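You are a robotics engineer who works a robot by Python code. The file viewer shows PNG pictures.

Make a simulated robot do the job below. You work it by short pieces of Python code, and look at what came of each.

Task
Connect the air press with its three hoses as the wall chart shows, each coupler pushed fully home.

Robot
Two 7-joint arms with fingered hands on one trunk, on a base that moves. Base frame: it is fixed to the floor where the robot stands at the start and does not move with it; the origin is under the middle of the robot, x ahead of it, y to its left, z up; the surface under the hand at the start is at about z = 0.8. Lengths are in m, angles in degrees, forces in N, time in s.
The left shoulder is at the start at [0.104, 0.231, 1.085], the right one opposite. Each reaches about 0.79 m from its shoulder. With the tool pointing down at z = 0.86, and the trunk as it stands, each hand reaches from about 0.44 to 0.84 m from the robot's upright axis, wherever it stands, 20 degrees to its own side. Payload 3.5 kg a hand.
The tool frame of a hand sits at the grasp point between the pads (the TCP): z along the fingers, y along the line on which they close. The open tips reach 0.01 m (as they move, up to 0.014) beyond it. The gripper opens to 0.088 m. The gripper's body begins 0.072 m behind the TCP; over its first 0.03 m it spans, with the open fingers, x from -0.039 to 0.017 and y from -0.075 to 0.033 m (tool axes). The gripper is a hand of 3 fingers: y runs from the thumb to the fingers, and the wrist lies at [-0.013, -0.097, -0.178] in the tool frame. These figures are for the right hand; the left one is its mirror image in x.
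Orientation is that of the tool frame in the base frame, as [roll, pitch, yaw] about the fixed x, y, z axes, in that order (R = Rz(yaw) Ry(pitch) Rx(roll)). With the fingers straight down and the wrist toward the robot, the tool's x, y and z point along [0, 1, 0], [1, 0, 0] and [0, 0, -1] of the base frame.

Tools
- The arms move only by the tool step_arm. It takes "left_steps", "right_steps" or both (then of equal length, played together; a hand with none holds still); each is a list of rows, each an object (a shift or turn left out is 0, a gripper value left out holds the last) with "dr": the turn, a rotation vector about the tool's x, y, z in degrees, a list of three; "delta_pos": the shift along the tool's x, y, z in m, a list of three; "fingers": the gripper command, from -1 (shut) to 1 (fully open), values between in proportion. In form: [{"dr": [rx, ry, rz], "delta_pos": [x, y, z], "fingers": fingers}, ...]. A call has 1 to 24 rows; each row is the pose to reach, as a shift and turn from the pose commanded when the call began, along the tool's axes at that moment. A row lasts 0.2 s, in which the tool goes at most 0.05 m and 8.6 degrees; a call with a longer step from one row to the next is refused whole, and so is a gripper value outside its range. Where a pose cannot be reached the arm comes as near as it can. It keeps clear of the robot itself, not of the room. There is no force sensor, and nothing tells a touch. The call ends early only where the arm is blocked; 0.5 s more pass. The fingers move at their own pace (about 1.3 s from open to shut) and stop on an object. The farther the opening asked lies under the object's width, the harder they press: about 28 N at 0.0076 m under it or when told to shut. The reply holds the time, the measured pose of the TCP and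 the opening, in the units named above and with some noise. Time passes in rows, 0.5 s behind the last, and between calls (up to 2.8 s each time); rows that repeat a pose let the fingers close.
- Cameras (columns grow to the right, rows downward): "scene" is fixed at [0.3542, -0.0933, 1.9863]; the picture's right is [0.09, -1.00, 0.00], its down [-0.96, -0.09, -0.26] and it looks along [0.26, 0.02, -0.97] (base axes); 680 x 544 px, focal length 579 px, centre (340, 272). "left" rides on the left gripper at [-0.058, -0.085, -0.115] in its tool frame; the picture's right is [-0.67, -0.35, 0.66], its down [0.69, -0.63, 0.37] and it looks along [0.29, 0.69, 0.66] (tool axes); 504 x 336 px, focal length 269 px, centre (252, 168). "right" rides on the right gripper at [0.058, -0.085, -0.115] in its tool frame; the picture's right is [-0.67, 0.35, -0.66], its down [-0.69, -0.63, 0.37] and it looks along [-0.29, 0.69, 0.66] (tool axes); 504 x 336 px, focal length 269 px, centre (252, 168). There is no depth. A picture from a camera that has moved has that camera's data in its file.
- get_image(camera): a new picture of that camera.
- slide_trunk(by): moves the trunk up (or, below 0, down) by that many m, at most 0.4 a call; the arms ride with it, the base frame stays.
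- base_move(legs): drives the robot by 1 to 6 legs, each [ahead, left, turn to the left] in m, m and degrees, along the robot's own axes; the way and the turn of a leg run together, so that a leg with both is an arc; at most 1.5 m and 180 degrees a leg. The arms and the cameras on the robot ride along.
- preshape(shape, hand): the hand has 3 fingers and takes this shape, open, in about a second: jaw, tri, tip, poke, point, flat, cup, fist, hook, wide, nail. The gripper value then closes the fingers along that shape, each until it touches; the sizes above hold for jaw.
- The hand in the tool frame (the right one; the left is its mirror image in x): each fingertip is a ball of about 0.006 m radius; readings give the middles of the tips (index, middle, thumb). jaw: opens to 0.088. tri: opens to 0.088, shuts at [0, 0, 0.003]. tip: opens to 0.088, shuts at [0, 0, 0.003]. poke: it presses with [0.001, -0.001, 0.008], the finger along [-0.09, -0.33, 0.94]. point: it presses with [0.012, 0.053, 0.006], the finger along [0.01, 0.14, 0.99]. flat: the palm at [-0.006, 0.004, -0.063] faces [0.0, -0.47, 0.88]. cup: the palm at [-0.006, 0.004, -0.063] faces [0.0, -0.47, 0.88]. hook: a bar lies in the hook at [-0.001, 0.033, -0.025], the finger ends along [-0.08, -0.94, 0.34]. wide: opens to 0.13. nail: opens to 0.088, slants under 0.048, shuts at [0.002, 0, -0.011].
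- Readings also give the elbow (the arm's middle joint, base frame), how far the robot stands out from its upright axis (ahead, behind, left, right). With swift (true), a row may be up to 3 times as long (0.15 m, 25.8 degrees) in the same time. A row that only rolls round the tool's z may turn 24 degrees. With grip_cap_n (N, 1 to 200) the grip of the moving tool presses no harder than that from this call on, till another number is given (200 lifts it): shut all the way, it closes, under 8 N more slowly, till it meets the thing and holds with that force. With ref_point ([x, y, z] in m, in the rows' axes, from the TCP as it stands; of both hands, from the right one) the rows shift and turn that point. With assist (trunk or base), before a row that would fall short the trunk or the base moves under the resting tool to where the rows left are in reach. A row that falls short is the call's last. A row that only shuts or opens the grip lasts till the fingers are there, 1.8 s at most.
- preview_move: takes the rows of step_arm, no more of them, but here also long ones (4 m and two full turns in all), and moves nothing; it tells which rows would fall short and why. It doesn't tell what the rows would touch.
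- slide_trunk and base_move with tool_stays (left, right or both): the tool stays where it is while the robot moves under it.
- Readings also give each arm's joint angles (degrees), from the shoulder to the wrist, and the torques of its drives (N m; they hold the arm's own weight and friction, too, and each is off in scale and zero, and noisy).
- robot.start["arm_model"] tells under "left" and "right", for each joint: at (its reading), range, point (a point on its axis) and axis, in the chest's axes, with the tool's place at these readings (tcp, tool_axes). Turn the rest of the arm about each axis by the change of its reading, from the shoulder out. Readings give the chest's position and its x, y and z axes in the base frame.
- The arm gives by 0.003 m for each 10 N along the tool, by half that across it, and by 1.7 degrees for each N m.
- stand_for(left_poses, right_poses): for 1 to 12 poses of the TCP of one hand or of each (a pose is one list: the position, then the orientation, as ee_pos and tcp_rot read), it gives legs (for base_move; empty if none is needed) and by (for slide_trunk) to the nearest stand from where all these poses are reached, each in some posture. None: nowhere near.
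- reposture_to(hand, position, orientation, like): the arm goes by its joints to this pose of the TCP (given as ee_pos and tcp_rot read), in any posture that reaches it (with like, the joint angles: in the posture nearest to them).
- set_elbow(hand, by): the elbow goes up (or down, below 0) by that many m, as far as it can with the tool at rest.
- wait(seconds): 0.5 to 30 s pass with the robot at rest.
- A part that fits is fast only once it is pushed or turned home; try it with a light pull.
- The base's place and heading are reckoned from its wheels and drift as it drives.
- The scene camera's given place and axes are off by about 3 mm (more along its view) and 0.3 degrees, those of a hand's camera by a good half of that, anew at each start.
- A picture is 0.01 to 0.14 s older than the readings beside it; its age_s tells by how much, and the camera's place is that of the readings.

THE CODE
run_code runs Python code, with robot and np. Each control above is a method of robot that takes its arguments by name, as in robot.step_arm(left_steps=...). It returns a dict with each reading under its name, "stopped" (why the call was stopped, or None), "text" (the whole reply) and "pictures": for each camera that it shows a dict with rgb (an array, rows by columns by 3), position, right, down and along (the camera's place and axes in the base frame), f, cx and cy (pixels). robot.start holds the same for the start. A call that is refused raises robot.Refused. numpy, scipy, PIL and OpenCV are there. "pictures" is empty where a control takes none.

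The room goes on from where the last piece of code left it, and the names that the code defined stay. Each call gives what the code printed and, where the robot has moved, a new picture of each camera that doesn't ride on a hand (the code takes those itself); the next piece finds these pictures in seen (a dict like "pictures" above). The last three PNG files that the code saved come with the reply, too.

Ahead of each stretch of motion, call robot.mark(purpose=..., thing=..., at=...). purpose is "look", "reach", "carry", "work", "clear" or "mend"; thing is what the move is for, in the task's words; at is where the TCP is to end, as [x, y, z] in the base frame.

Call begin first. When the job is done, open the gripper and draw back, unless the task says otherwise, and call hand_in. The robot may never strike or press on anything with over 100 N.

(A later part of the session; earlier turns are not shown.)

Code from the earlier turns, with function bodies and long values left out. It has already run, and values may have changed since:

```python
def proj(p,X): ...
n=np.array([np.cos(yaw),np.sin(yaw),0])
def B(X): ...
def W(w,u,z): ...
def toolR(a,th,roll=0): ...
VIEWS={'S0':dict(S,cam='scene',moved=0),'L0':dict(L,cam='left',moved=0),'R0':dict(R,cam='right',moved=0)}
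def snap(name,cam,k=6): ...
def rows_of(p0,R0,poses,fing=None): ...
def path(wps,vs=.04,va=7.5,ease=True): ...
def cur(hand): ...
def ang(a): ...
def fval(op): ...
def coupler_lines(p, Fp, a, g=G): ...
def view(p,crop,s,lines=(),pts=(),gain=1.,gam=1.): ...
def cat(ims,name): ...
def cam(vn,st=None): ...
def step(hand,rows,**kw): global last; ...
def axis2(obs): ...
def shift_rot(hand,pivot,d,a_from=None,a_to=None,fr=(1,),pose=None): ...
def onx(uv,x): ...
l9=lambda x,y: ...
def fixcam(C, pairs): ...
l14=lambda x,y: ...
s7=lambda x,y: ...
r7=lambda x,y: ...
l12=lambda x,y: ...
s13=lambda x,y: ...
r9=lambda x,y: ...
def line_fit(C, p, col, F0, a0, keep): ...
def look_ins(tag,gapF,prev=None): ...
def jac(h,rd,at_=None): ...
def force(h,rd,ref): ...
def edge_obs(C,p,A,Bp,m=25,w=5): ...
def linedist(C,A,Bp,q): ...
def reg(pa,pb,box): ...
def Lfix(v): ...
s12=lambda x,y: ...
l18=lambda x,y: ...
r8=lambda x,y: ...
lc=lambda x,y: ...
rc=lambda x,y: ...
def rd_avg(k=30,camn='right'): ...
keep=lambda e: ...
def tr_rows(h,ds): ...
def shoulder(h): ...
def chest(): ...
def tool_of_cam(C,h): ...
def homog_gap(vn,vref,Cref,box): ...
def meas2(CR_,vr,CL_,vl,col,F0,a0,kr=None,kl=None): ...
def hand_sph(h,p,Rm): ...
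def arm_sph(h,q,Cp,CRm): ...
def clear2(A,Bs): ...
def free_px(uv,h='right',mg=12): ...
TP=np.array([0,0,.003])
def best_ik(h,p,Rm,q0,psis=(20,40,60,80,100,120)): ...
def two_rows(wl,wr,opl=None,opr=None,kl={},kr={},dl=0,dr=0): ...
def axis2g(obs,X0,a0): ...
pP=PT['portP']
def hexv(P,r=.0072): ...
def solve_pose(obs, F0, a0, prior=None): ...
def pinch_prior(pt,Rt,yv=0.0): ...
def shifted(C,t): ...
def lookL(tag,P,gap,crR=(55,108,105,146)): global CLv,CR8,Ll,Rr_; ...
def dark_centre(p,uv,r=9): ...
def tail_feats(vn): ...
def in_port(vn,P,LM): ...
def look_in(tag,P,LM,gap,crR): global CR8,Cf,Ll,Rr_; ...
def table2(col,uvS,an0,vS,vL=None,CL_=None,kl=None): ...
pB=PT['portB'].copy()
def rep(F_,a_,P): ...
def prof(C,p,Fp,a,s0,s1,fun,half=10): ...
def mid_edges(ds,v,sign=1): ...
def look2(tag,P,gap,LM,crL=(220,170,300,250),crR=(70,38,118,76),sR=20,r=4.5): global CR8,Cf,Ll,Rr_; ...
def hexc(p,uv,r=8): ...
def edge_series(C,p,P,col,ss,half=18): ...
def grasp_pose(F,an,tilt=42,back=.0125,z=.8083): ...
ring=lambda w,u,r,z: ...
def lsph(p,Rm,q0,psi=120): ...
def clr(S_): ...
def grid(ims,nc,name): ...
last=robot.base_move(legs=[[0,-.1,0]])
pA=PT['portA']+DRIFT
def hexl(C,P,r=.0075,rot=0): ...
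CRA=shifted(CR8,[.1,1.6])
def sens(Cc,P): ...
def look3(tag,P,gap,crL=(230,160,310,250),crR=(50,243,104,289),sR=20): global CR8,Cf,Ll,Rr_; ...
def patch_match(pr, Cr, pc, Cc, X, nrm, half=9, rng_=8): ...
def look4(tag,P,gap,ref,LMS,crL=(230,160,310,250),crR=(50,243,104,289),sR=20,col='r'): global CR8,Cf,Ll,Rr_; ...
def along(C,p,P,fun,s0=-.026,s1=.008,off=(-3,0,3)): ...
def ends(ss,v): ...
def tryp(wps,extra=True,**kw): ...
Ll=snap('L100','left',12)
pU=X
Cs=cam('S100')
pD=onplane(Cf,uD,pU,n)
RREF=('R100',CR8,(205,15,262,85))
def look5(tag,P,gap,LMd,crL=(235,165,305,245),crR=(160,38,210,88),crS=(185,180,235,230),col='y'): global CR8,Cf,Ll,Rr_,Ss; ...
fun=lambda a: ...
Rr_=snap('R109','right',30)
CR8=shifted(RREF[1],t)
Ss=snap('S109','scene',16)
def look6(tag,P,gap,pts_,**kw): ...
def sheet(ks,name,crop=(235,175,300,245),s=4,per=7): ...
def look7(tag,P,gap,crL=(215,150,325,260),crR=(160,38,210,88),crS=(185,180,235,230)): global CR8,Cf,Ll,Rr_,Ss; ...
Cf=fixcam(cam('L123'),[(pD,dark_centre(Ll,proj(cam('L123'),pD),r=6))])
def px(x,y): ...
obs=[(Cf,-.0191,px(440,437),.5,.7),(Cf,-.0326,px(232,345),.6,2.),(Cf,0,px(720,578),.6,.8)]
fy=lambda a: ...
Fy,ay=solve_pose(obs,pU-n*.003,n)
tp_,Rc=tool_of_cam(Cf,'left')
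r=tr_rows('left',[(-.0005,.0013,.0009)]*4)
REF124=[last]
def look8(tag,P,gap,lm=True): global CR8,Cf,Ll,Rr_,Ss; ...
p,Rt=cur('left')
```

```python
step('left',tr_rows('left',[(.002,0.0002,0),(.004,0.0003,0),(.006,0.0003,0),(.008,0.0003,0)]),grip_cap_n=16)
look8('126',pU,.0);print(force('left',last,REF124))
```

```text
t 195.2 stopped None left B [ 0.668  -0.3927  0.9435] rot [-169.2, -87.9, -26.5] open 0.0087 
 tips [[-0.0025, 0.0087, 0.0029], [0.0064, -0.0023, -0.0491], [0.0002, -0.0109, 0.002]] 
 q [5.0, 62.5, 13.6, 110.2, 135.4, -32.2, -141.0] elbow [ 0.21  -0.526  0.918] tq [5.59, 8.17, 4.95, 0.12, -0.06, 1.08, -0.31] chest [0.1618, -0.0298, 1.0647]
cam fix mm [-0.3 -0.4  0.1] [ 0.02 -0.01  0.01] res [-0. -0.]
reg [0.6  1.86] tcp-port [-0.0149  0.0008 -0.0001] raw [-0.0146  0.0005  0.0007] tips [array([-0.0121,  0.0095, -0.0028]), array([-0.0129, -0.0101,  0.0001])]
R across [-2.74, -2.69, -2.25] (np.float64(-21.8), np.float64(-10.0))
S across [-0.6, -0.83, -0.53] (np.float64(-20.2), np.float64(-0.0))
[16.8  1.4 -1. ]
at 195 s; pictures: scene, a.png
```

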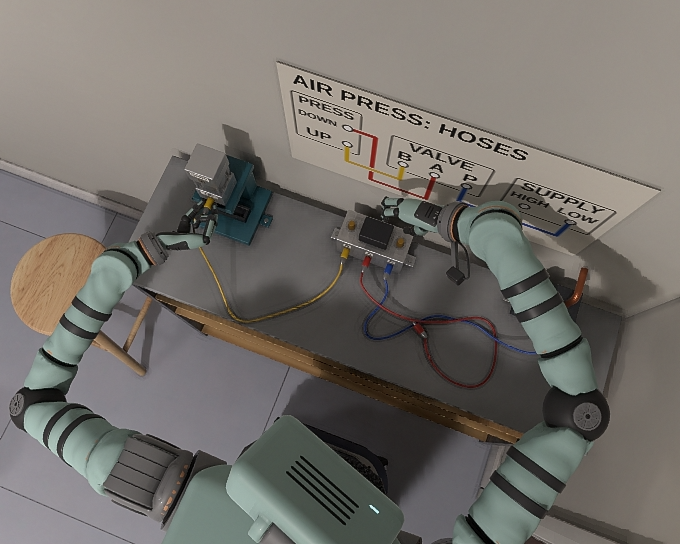

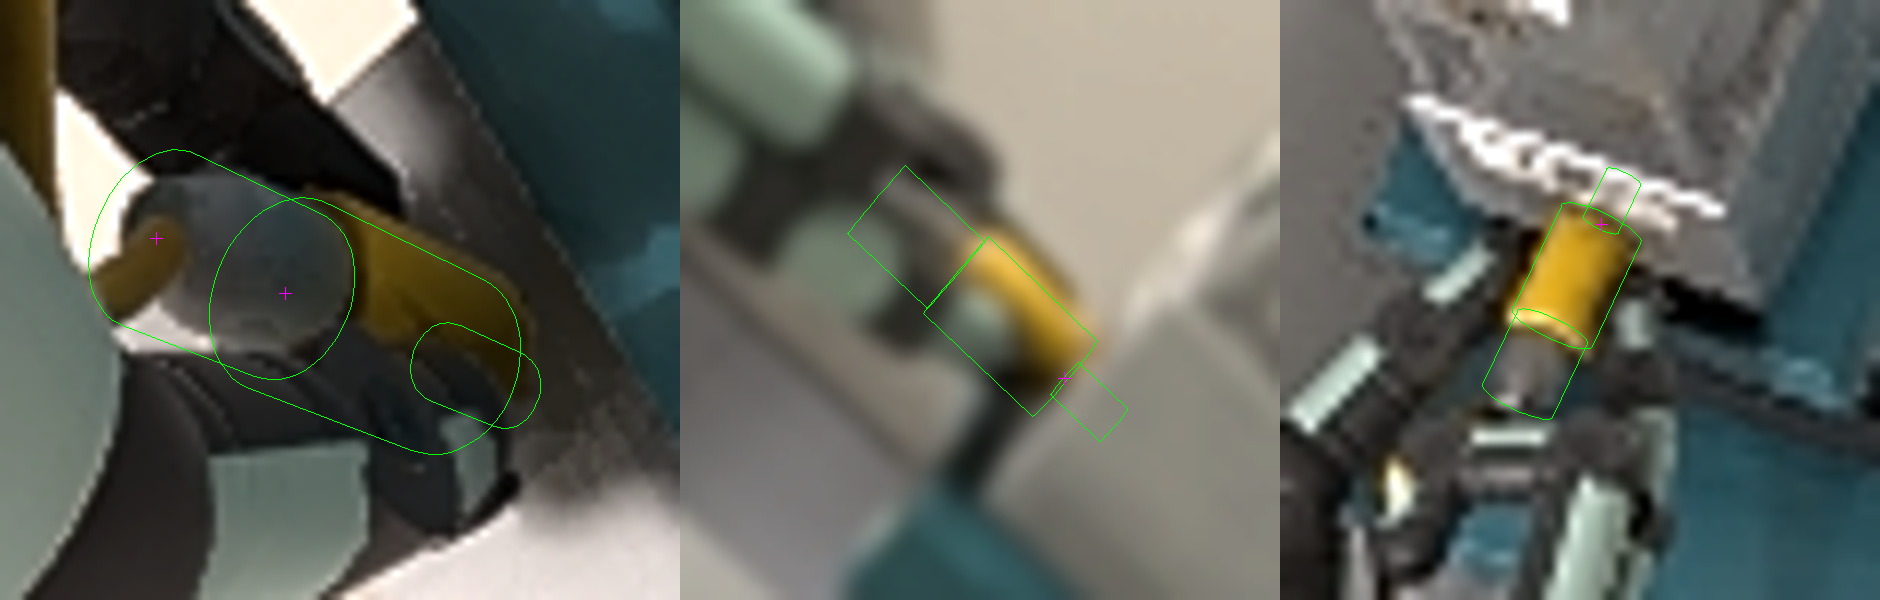

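```python
step('left',tr_rows('left',[(.002,0,0.0001),(.004,0,0.0002),(.0055,0,0.0003)]),grip_cap_n=18)
look8('127',pU,.0);print(force('left',last,REF124))
for k in ('S124','S125','S126','S127'):
    ss,v=along(Cs,VIEWS[k],pU,fy,s0=-.03,off=(-2,0,2));hi=np.median(v[(ss>-17)&(ss<-12)]);lo=np.median(v[ss<-27]);i=np.argmax(v>(hi+lo)/2);print(k,round(np.interp((hi+lo)/2,v[i-1:i+1],ss[i-1:i+1]),2))
```

```text
t 196.0 stopped None left B [ 0.6726 -0.3923  0.9439] rot [-168.9, -87.9, -26.8] open 0.0088 
 tips [[-0.0025, 0.0087, 0.0029], [0.0064, -0.0023, -0.0491], [0.0002, -0.0109, 0.002]] 
 q [6.3, 62.5, 12.8, 109.4, 135.2, -32.5, -140.8] elbow [ 0.216 -0.522  0.918] tq [6.25, 8.48, 5.69, -0.33, -0.15, 1.46, -0.47] chest [0.1615, -0.0287, 1.064]
cam fix mm [-0.4 -0.4  0.1] [ 0.02 -0.02  0.01] res [-0. -0.]
reg [0.57 1.94] tcp-port [-0.0096  0.0016  0.0009] raw [-0.0099  0.0009  0.0011] tips [array([-0.0068,  0.0103, -0.0017]), array([-0.0076, -0.0093,  0.0011])]
R across [-2.63, -2.79, -2.62] (np.float64(-21.6), np.float64(1.4))
S across [-0.44, -0.64, -0.55] (np.float64(-20.2), np.float64(0.2))
[19.4  0.4  0.2]
S124 -24.02
S125 -21.12
S126 -19.85
S127 -19.73
at 196 s; pictures: scene, a.png
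```

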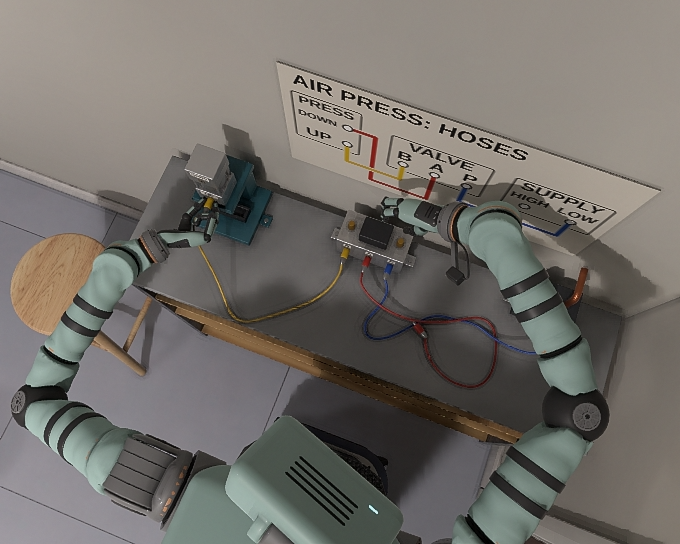

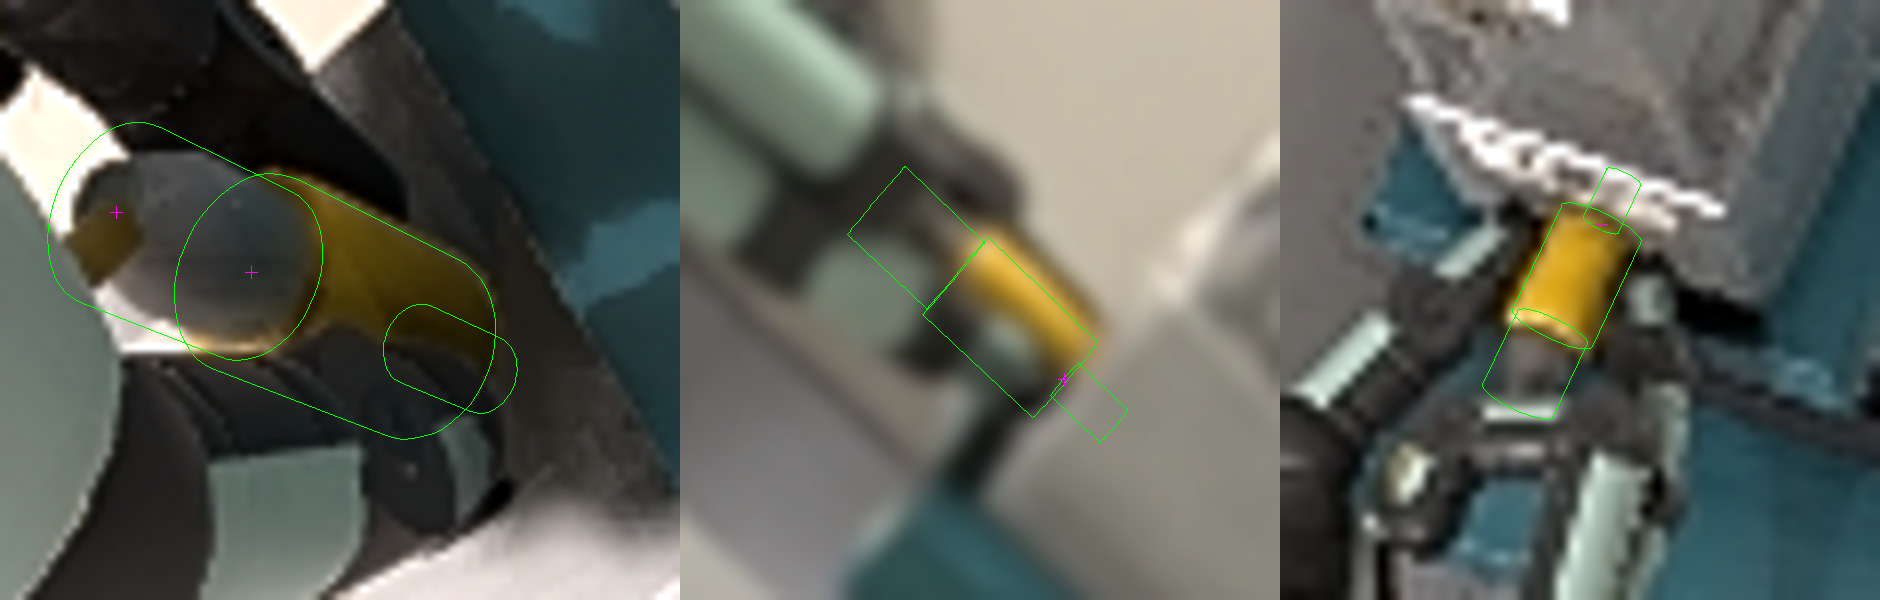

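```python
def rear(k,P=None,fun=None,C=None):
    P=pU if P is None else P;fun=fun or fy
    ss,v=along(C or Cs,VIEWS[k],P,fun,s0=-.032,off=(-2,0,2));hi=np.median(v[(ss>-17)&(ss<-12)]);lo=np.median(v[ss<-28]);i=np.argmax(v>(hi+lo)/2);return round(np.interp((hi+lo)/2,v[i-1:i+1],ss[i-1:i+1]),2)
p,Rt=cur('left')
robot.mark(purpose='work',thing='light pull on the yellow coupler in PRESS UP',at=[float(v) for v in p+W(-.005,0,0)])
step('left',tr_rows('left',[(-.004,-.0003,-.0003),(-.008,-.0005,-.0005),(-.0095,-.0005,-.0005)]))
print(force('left',last,REF124))
step('left',tr_rows('left',[(-.0015,0,0),(-.003,0,0),(-.004,0,0)]),grip_cap_n=4)
look8('128',pU,.0);print(force('left',last,REF124),rear('S128'))
```

```text
t 196.8 stopped None left B [ 0.6718 -0.3932  0.9423] rot [-169.4, -87.8, -26.3] open 0.0078 
 tips [[-0.0025, 0.0087, 0.0029], [0.0064, -0.0023, -0.0491], [0.0004, -0.0109, 0.0022]] 
 q [5.0, 62.2, 14.0, 110.2, 135.1, -32.7, -140.7] elbow [ 0.21  -0.523  0.921] tq [3.68, 8.72, 5.68, 1.2, 0.14, 0.62, -0.2] chest [0.1655, -0.031, 1.0654]
[ 4.1 -1.1  0.3]
t 197.9 stopped None left B [ 0.67   -0.393   0.9432] rot [-169.9, -87.8, -25.7] open 0.0072 
 tips [[-0.0014, 0.0101, 0.0041], [0.0064, -0.0023, -0.0491], [0.0001, -0.0121, 0.0025]] 
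 q [4.2, 62.1, 14.7, 110.8, 135.0, -32.7, -140.6] elbow [ 0.207 -0.524  0.92 ] tq [3.05, 8.09, 5.36, 1.63, 0.31, 0.23, -0.16] chest [0.1668, -0.0312, 1.0643]
cam fix mm [ 0.5 -0.1  0.2] [ 0.01  0.02 -0.01] res [ 0. -0.]
reg [-0.11 -0.29] tcp-port [-0.013   0.0008  0.    ] raw [-0.0126  0.0003  0.0004] tips [array([-0.0089,  0.0109, -0.0016]), array([-0.0105, -0.0113,  0.0001])]
R across [-2.5, -2.57, -2.17] (np.float64(-21.6), np.float64(0.4))
S across [-0.45, -0.83, -0.54] (np.float64(-20.2), np.float64(-0.0))
[-0.3 -0.8  0.1] -19.88
at 198 s; pictures: scene, a.png
```

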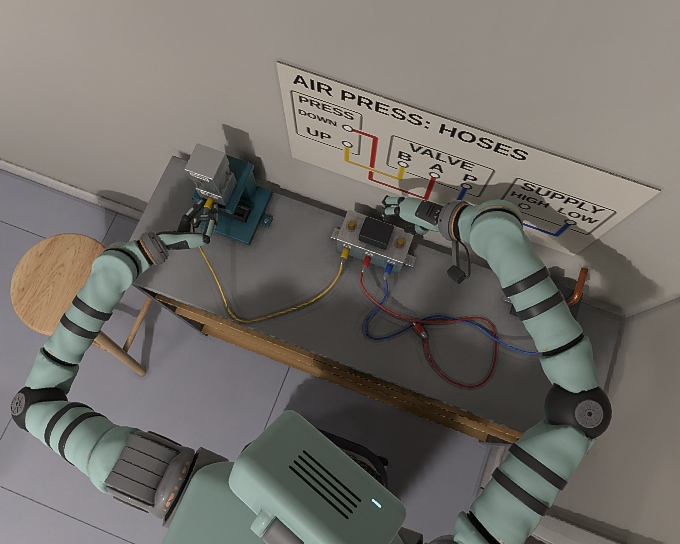

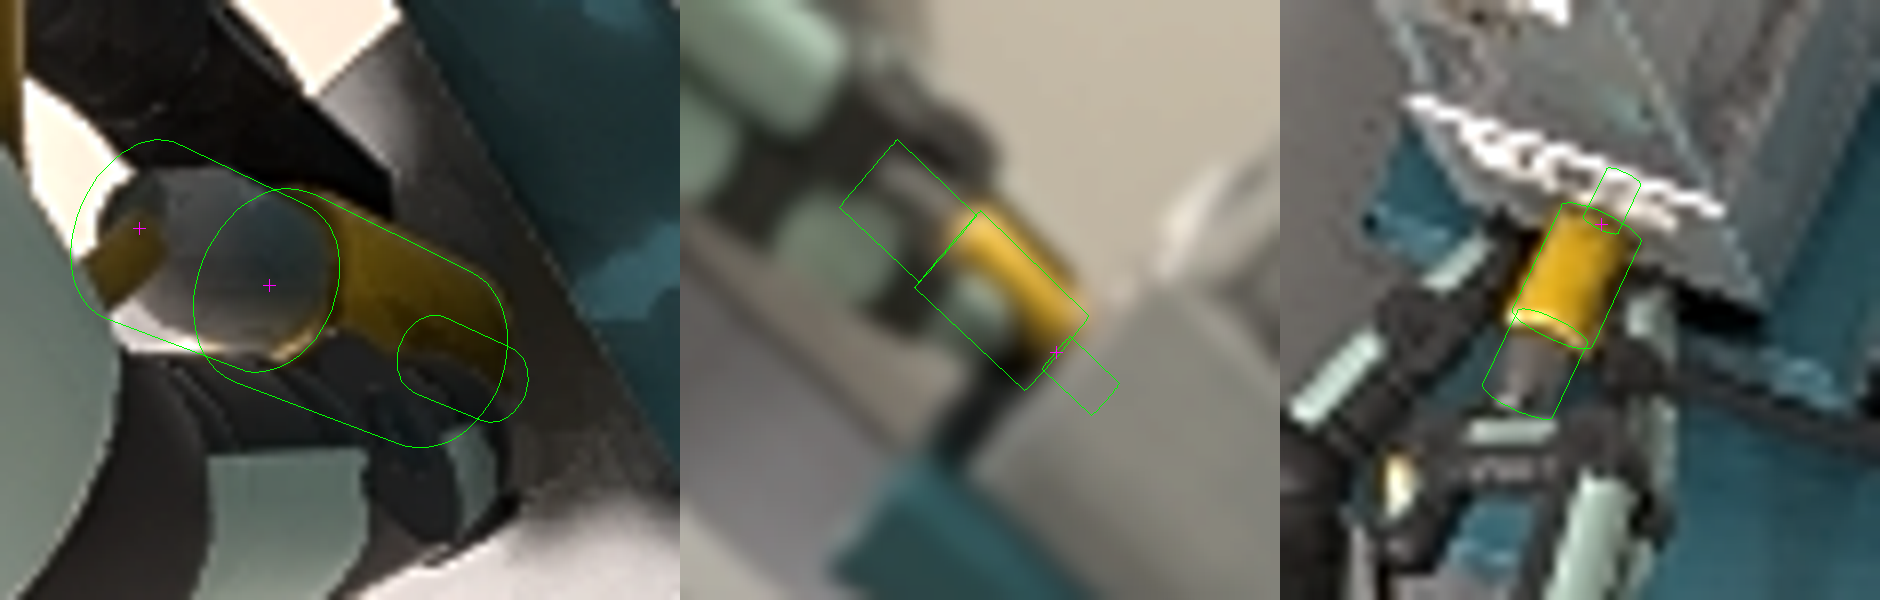

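```python
step('left',tr_rows('left',[(-.0015,0,0),(-.003,0,0),(-.004,0,0)]))
look8('129',pU,.0);print(force('left',last,REF124),rear('S129'))
s=snap('S129b','scene',12)
view(s,(320,220,520,400),7,gain=1.8).save('b.png')
```

```text
t 198.8 stopped None left B [ 0.6664 -0.3924  0.9437] rot [-169.9, -87.8, -25.7] open 0.007 
 tips [[-0.0012, 0.0109, 0.0041], [0.0069, -0.0033, -0.0465], [0.0001, -0.0121, 0.0025]] 
 q [3.3, 61.9, 15.3, 111.5, 135.0, -32.6, -140.4] elbow [ 0.203 -0.523  0.918] tq [2.57, 7.71, 5.14, 1.64, 0.34, 0.04, -0.14] chest [0.1667, -0.0311, 1.0643]
cam fix mm [-0.1 -0.5  0.2] [ 0.03 -0.    0.01] res [-0. -0.]
reg [-0.05 -0.08] tcp-port [-0.0172  0.0007 -0.0004] raw [-0.0162  0.0009  0.0009] tips [array([-0.0131,  0.0116, -0.0018]), array([-0.0147, -0.0114, -0.0003])]
R across [-2.63, -2.4, -2.04] (np.float64(-20.6), np.float64(0.4))
S across [-0.67, -0.75, -0.36] (np.float64(-20.0), np.float64(-0.0))
[-2.4 -0.9 -0.4] -19.8
at 199 s; pictures: scene, a.png, b.png
```

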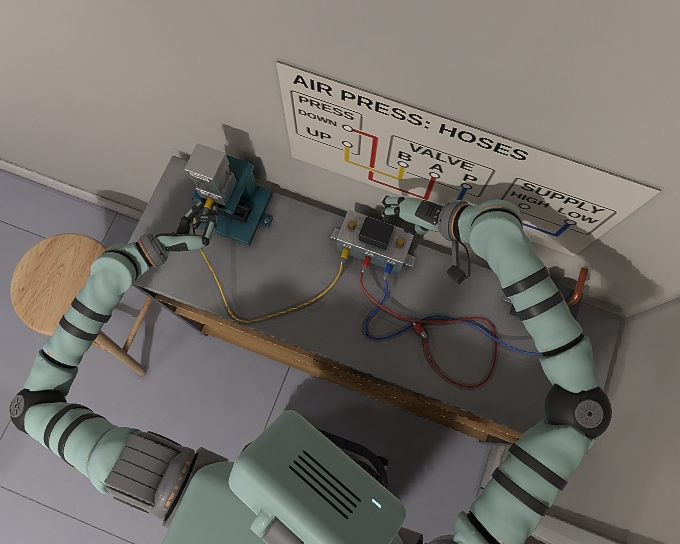

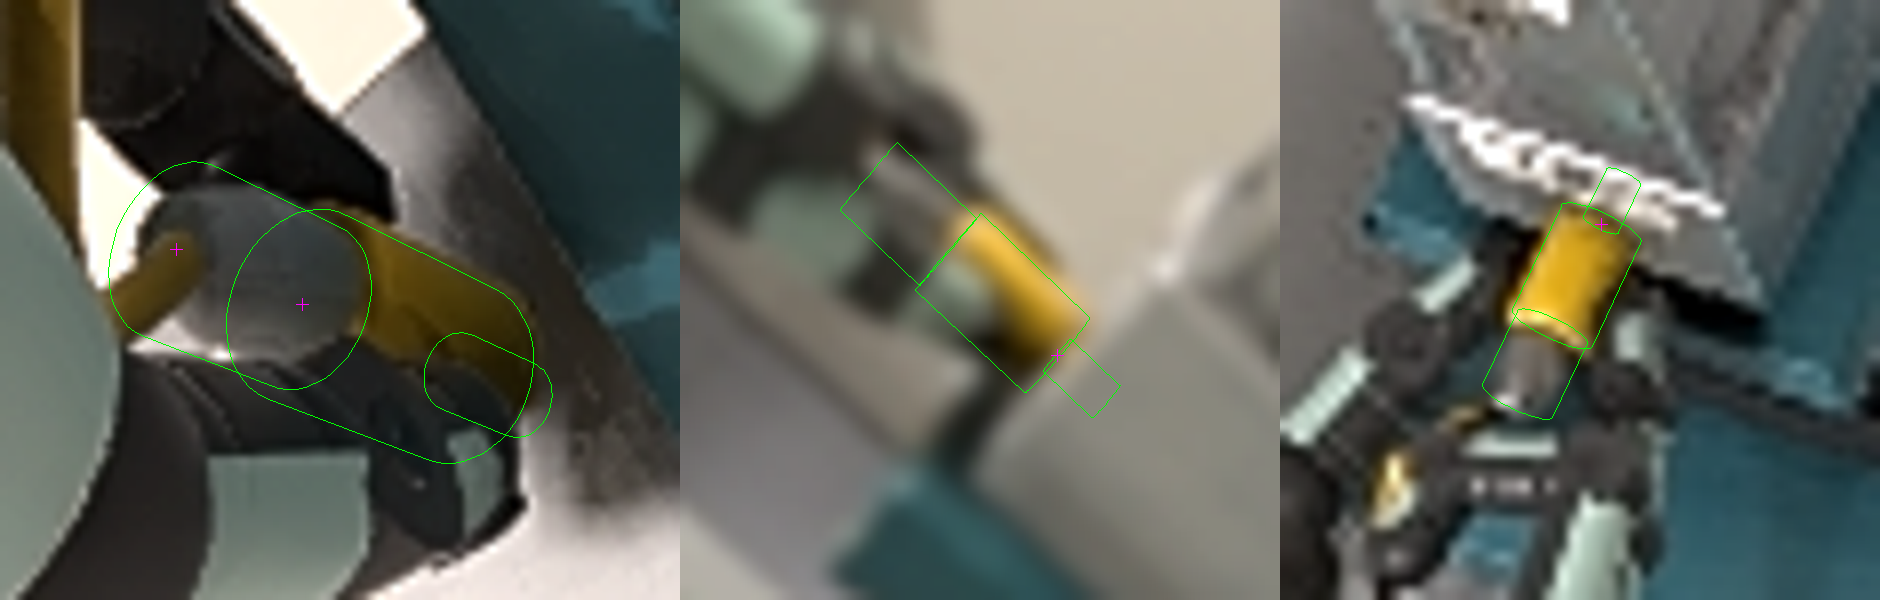

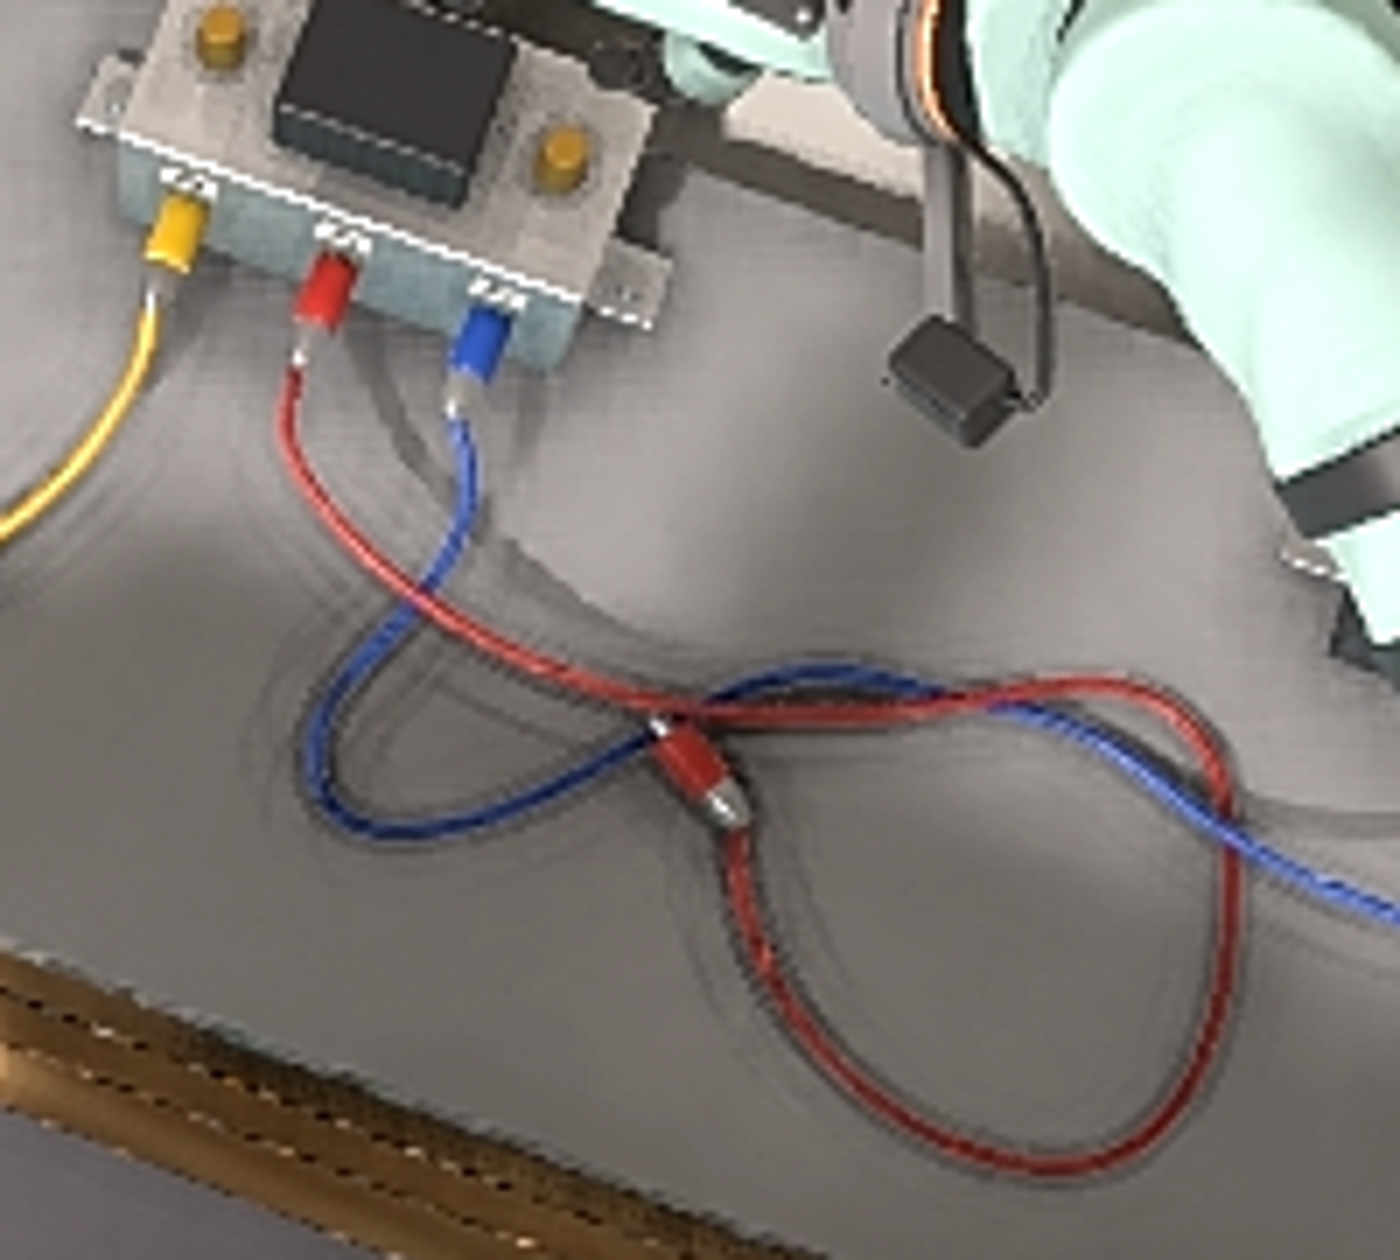

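```python
p,Rt=cur('left')
R62=toolR(n,62);pA2=pA+W(0,.0012,0)
tA=pA2+W(-.0175,0,-.0003)-R62@TP
wps=[(p+W(-.006,0,.03),toolR(n,84)),(W(.635,-.36,.985),toolR(n,78)),(W(.635,-.25,.96),toolR(n,68)),(W(.665,-.10,.905),R62),(tA+W(-.004,0,.03),R62),(tA,R62)]
ps=[(p,Rt)]+path([(p,Rt)]+wps)
rows=rows_of(p,Rt,ps,fval(.027));print(len(rows))
pv=robot.preview_move(left_steps=rows);print(pv['text'][:300])
for q,Rm in ps[::2]:print(B(q).round(3),B(q+Rm@np.array([-.058,-.085,-.115])).round(3))
```

```text
14
every row is in reach
left fingertips at the last pose, as now bent (base frame): [[0.685, -0.125, 0.838], [0.648, -0.101, 0.869], [0.691, -0.103, 0.839]]
[ 0.666 -0.392  0.944] [ 0.549 -0.478  0.891]
[ 0.646 -0.378  0.982] [ 0.523 -0.463  0.944]
[ 0.63  -0.309  0.977] [ 0.503 -0.394  0.954]
[ 0.637 -0.239  0.957] [ 0.508 -0.324  0.947]
[ 0.649 -0.17   0.937] [ 0.52  -0.255  0.933]
[ 0.664 -0.104  0.908] [ 0.535 -0.189  0.91 ]
[ 0.692 -0.074  0.854] [ 0.563 -0.159  0.856]
at 199 s; pictures: scene
```

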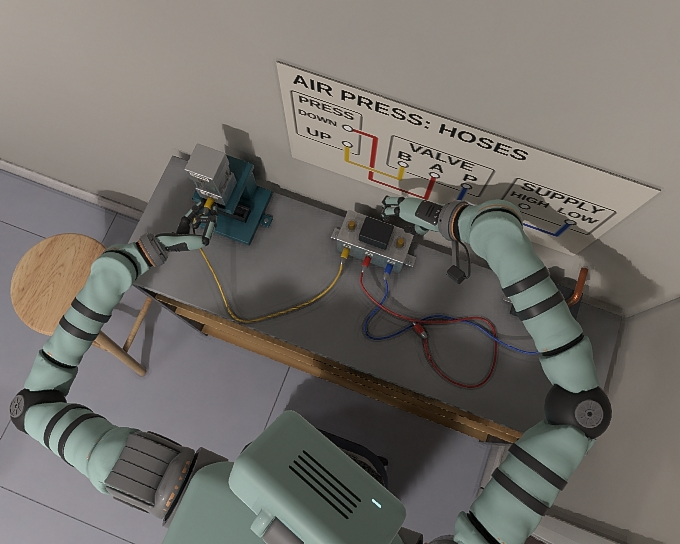

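```python
robot.mark(purpose='mend',thing='red hose coupler in VALVE A, not quite home',at=[float(v) for v in tA])
step('left',rows)
fr_=lambda a:a[...,0]-a[...,1]
def lookA(tag,gap):
    global Rr_,Ll,Cf,Ss
    Rr_=snap('R'+tag,'right',30);Ll=snap('L'+tag,'left',10);Ss=snap('S'+tag,'scene',10);Cf=cam('L'+tag)
    t=reg(VIEWS['R91'],Rr_,(100,270,180,330));CRx=shifted(CRA,t);Fm=pA-n*gap
    tp_,Rc=tool_of_cam(Cf,'left')
    print('reg',t.round(2),'tcp-port',B(tp_-pA).round(4),'raw',B(cur('left')[0]-pA).round(4),'tips',[B(tp_+Rc@np.array(last['left_fingertips'][i])-pA).round(4) for i in (0,2)])
    cat([view(Ll,(220,175,305,255),8,coupler_lines(Cf,Fm,n),pts=[proj(Cf,Fm-n*.0326),proj(Cf,Fm-n*.0191)],gain=1.5),view(Rr_,(50,235,110,295),10,coupler_lines(CRx,Fm,n),gain=1.7),view(Ss,(342,238,392,288),12,coupler_lines(Cs,Fm,n),gain=1.6)],'a.png')
    view(Ll,(0,0,504,336),3,coupler_lines(Cf,Fm,n)+coupler_lines(Cf,pB,n)+coupler_lines(Cf,pP,n),gain=1.5).save('b.png')
    print('rear A',rear('S'+tag,pA,fr_),'B',rear('S'+tag,pB,fy),'P',rear('S'+tag,pP,lambda a:a[...,2]-a[...,0]))
lookA('130',.0012)
print('before: A',rear('S129',pA,fr_),'B',rear('S129',pB,fy),'P',rear('S129',pP,lambda a:a[...,2]-a[...,0]),'UP',rear('S130'))
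```

```text
t 204.5 stopped None left B [ 0.6897 -0.075   0.8402] rot [179.7, -62.1, -15.4] open 0.027 
 tips [[0.0001, 0.0205, 0.0022], [0.0077, -0.0038, -0.039], [-0.0005, -0.0209, 0.0034]] 
 q [108.0, 54.4, -117.3, 118.8, 147.3, 48.9, -139.1] elbow [ 0.49  -0.385  1.121] tq [9.05, 3.84, 4.23, -0.26, -0.05, 0.01, -0.12] chest [0.1668, -0.0313, 1.065]
reg [ 0.01 -0.11] tcp-port [-0.0217  0.0021  0.0001] raw [-0.023   0.0003  0.0005] tips [array([-0.0197,  0.0227, -0.0008]), array([-0.0189, -0.0187, -0.002 ])]
rear A -21.18 B -19.66 P -19.76
before: A -21.83 B -20.01 P -19.81 UP -19.44
at 204 s; pictures: scene, a.png, b.png
```

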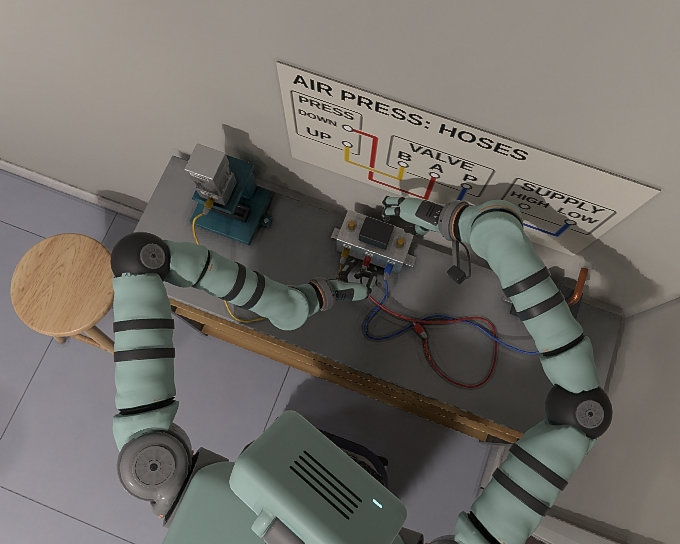

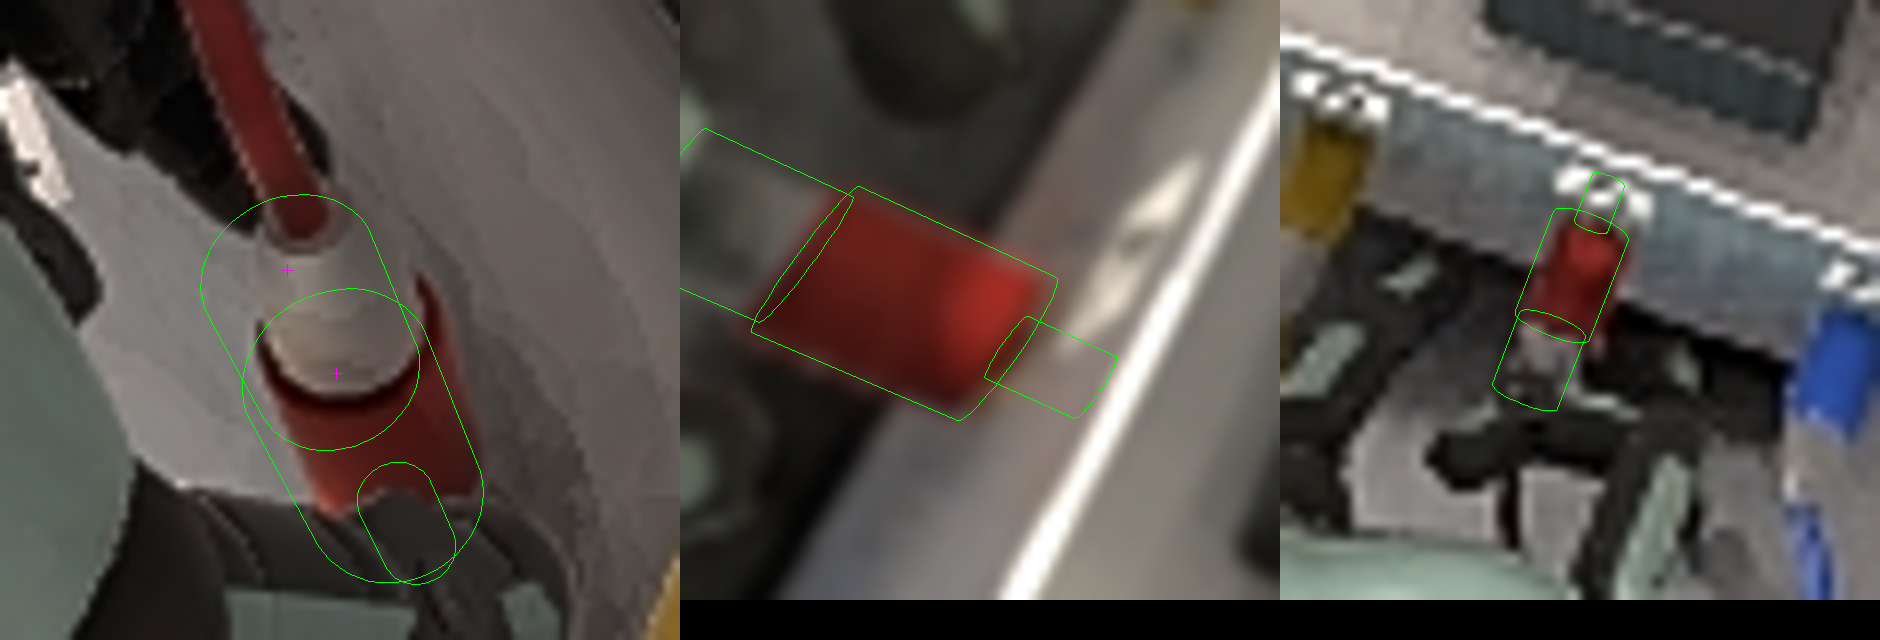

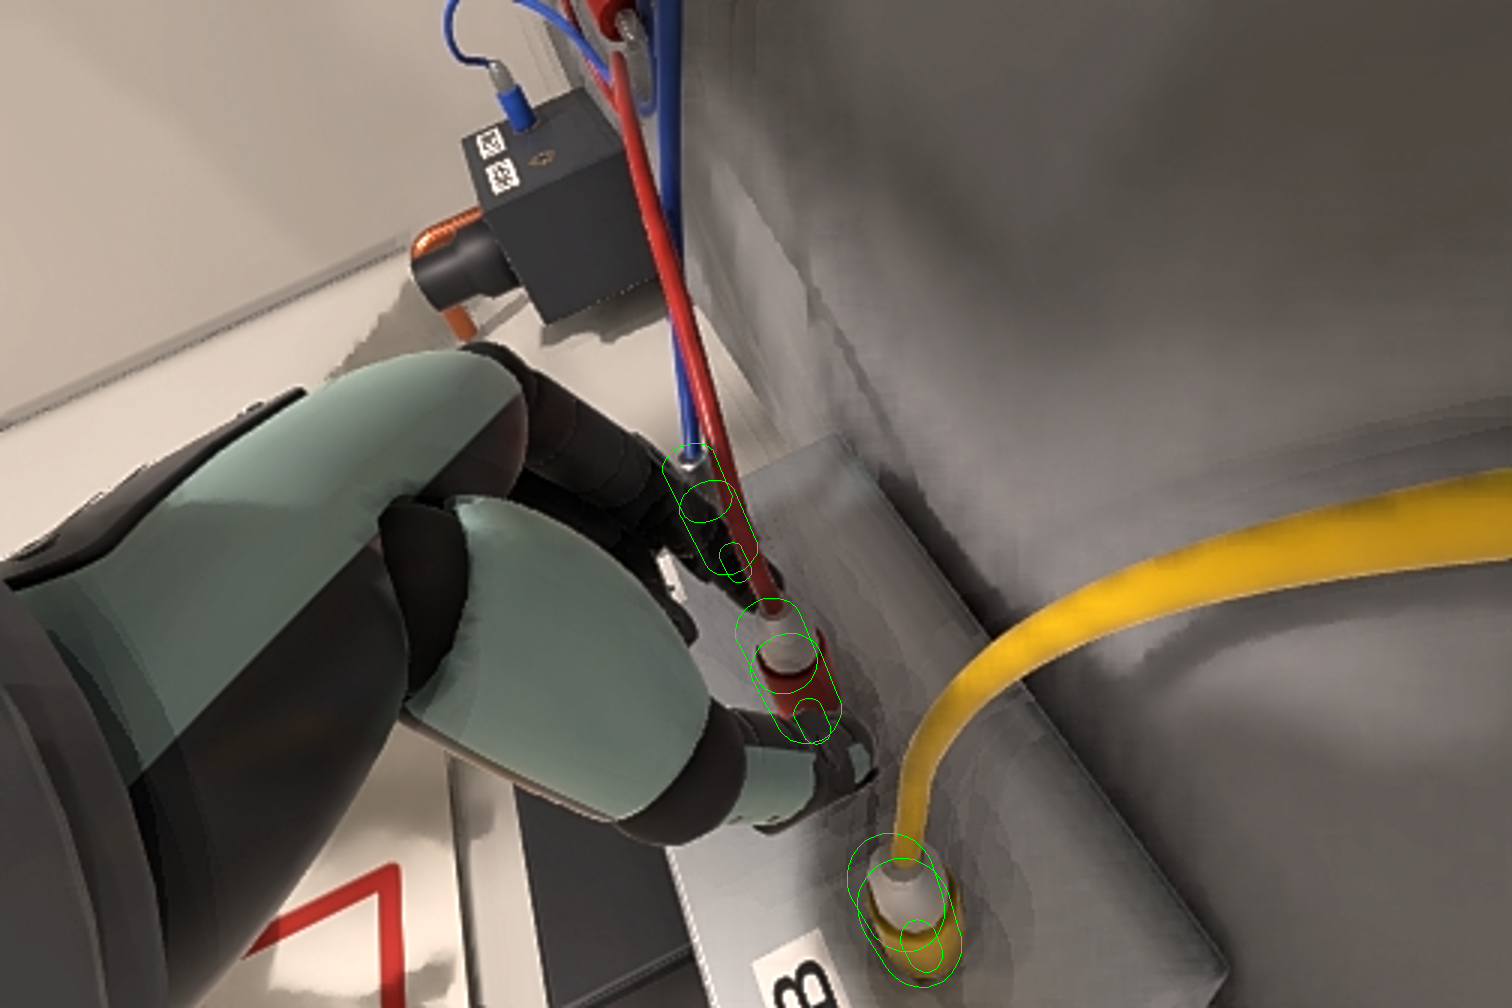

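```python
view(Ll,(240,190,290,245),16,gain=2.2).save('a.png')
view(Ll,(280,275,330,336),14,coupler_lines(Cf,pB,n),pts=[proj(Cf,pB-n*.0191),proj(Cf,pB-n*.0326)],gain=1.6).save('b.png')
def back_w(C,uv,w):
    d=C['along']+C['right']*(uv[0]-C['cx'])/C['f']+C['down']*(uv[1]-C['cy'])/C['f'];o=C['position']
    return o+d*((w-B(o)[0])/B(d)[0]) if False else o+d*((W(w,0,0)-o)@n/(d@n))
wA=B(pA)[0]
for g in (.001,.002):
  print(B(back_w(Cf,(263.1,216.9),wA-g-.0191)-pA).round(4),B(back_w(Cf,(257.9,201.9),wA-g-.0326)-pA).round(4))
print(sens(Cf,pA-n*.02),sens(Cs,pA),sens(CRA,pA))
for s in (-.016,-.009,-.003):print([round(float(np.mean(mid_edges(*prof(Cc,pp,pA,n,s-.001,s+.001,fr_,half=h)[:2],1))),2) for Cc,pp,h in ((Cs,VIEWS['S129'],8),(CRA,VIEWS['R129'],14))])
```

```text
[-0.0201  0.0027 -0.0017] [-0.0336  0.0037 -0.0026]
[-0.0211  0.002  -0.0017] [-0.0346  0.0029 -0.0025]
[[-0.    0.02  1.77]
 [ 0.98 -1.5   0.03]] [[-0.    0.48 -0.03]
 [ 0.46  0.01  0.14]] [[-0.    1.09 -0.58]
 [ 1.11 -0.11  0.28]]
[0.53, 0.39]
[0.54, 0.43]
[0.47, -0.37]
at 204 s; pictures: a.png, b.png
```

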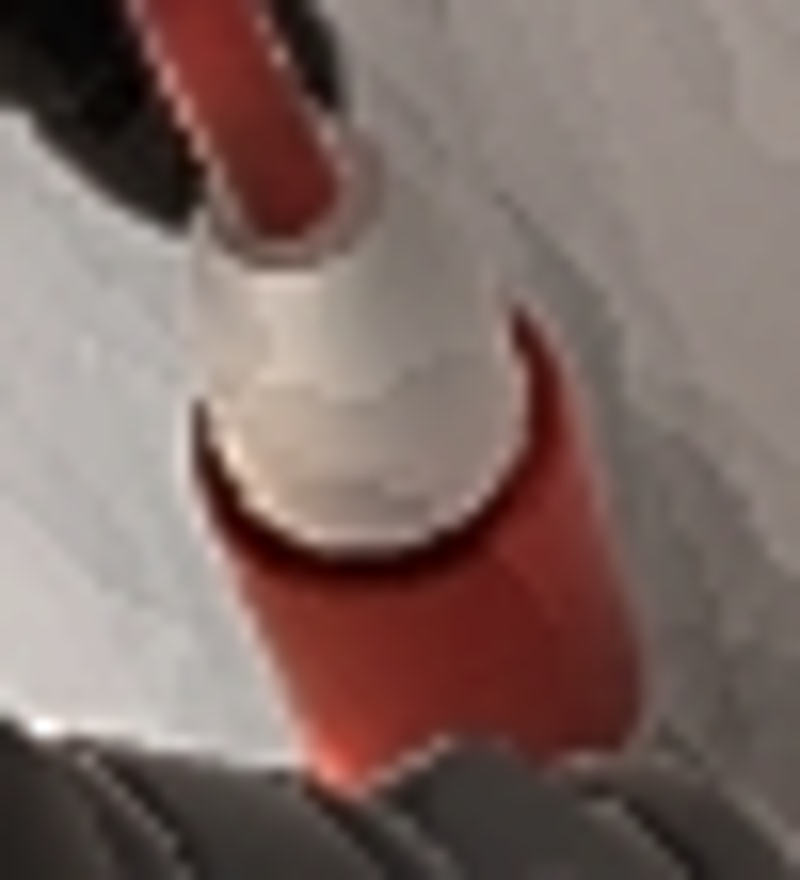

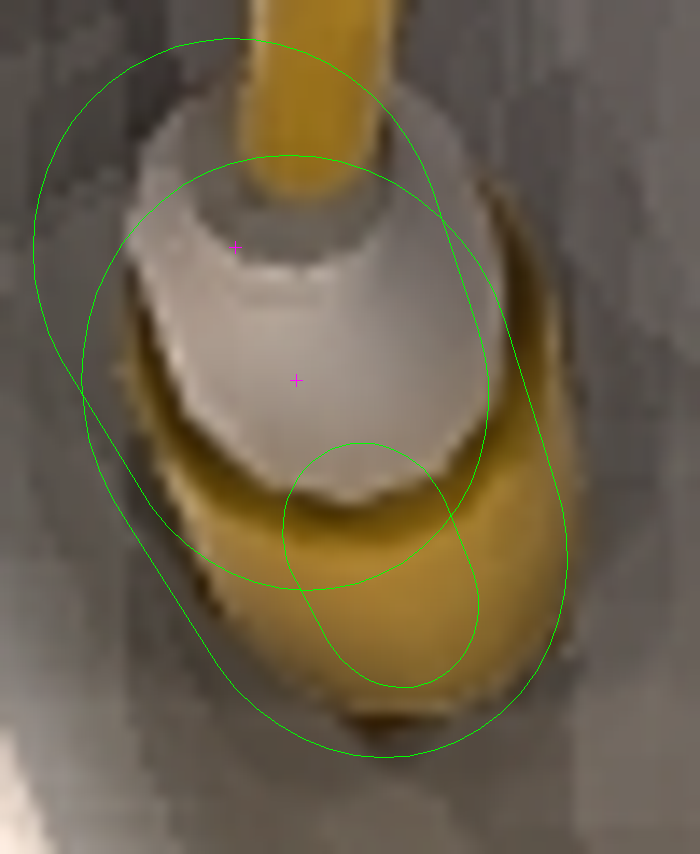

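```python
p,Rt=cur('left')
robot.mark(purpose='reach',thing='red hose coupler in VALVE A',at=[float(v) for v in p+W(.003,.0002,-.0004)])
r=tr_rows('left',[(.003,.0002,-.0004)]*4)
for x in r:x['fingers']=-1.
step('left',r,grip_cap_n=8)
REF131=[last]
lookA('131',.0012)
```

```text
t 205.7 stopped None left B [ 0.6944 -0.0746  0.8397] rot [179.7, -62.1, -15.4] open 0.0077 
 tips [[-0.0005, 0.012, 0.0044], [0.0077, -0.0038, -0.039], [0.0001, -0.0094, 0.0034]] 
 q [107.9, 54.2, -117.1, 118.0, 147.3, 48.3, -138.6] elbow [ 0.487 -0.387  1.124] tq [8.46, 3.39, 4.24, -0.39, 0.05, 0.11, -0.15] chest [0.1667, -0.0313, 1.065]
reg [ 0.03 -0.01] tcp-port [-0.0189  0.0025  0.0002] raw [-0.0183  0.0007 -0.    ] tips [array([-0.0153,  0.0145, -0.0022]), array([-0.0158, -0.0069, -0.0013])]
rear A -21.13 B -19.64 P -19.74
at 206 s; pictures: scene, a.png, b.png
```

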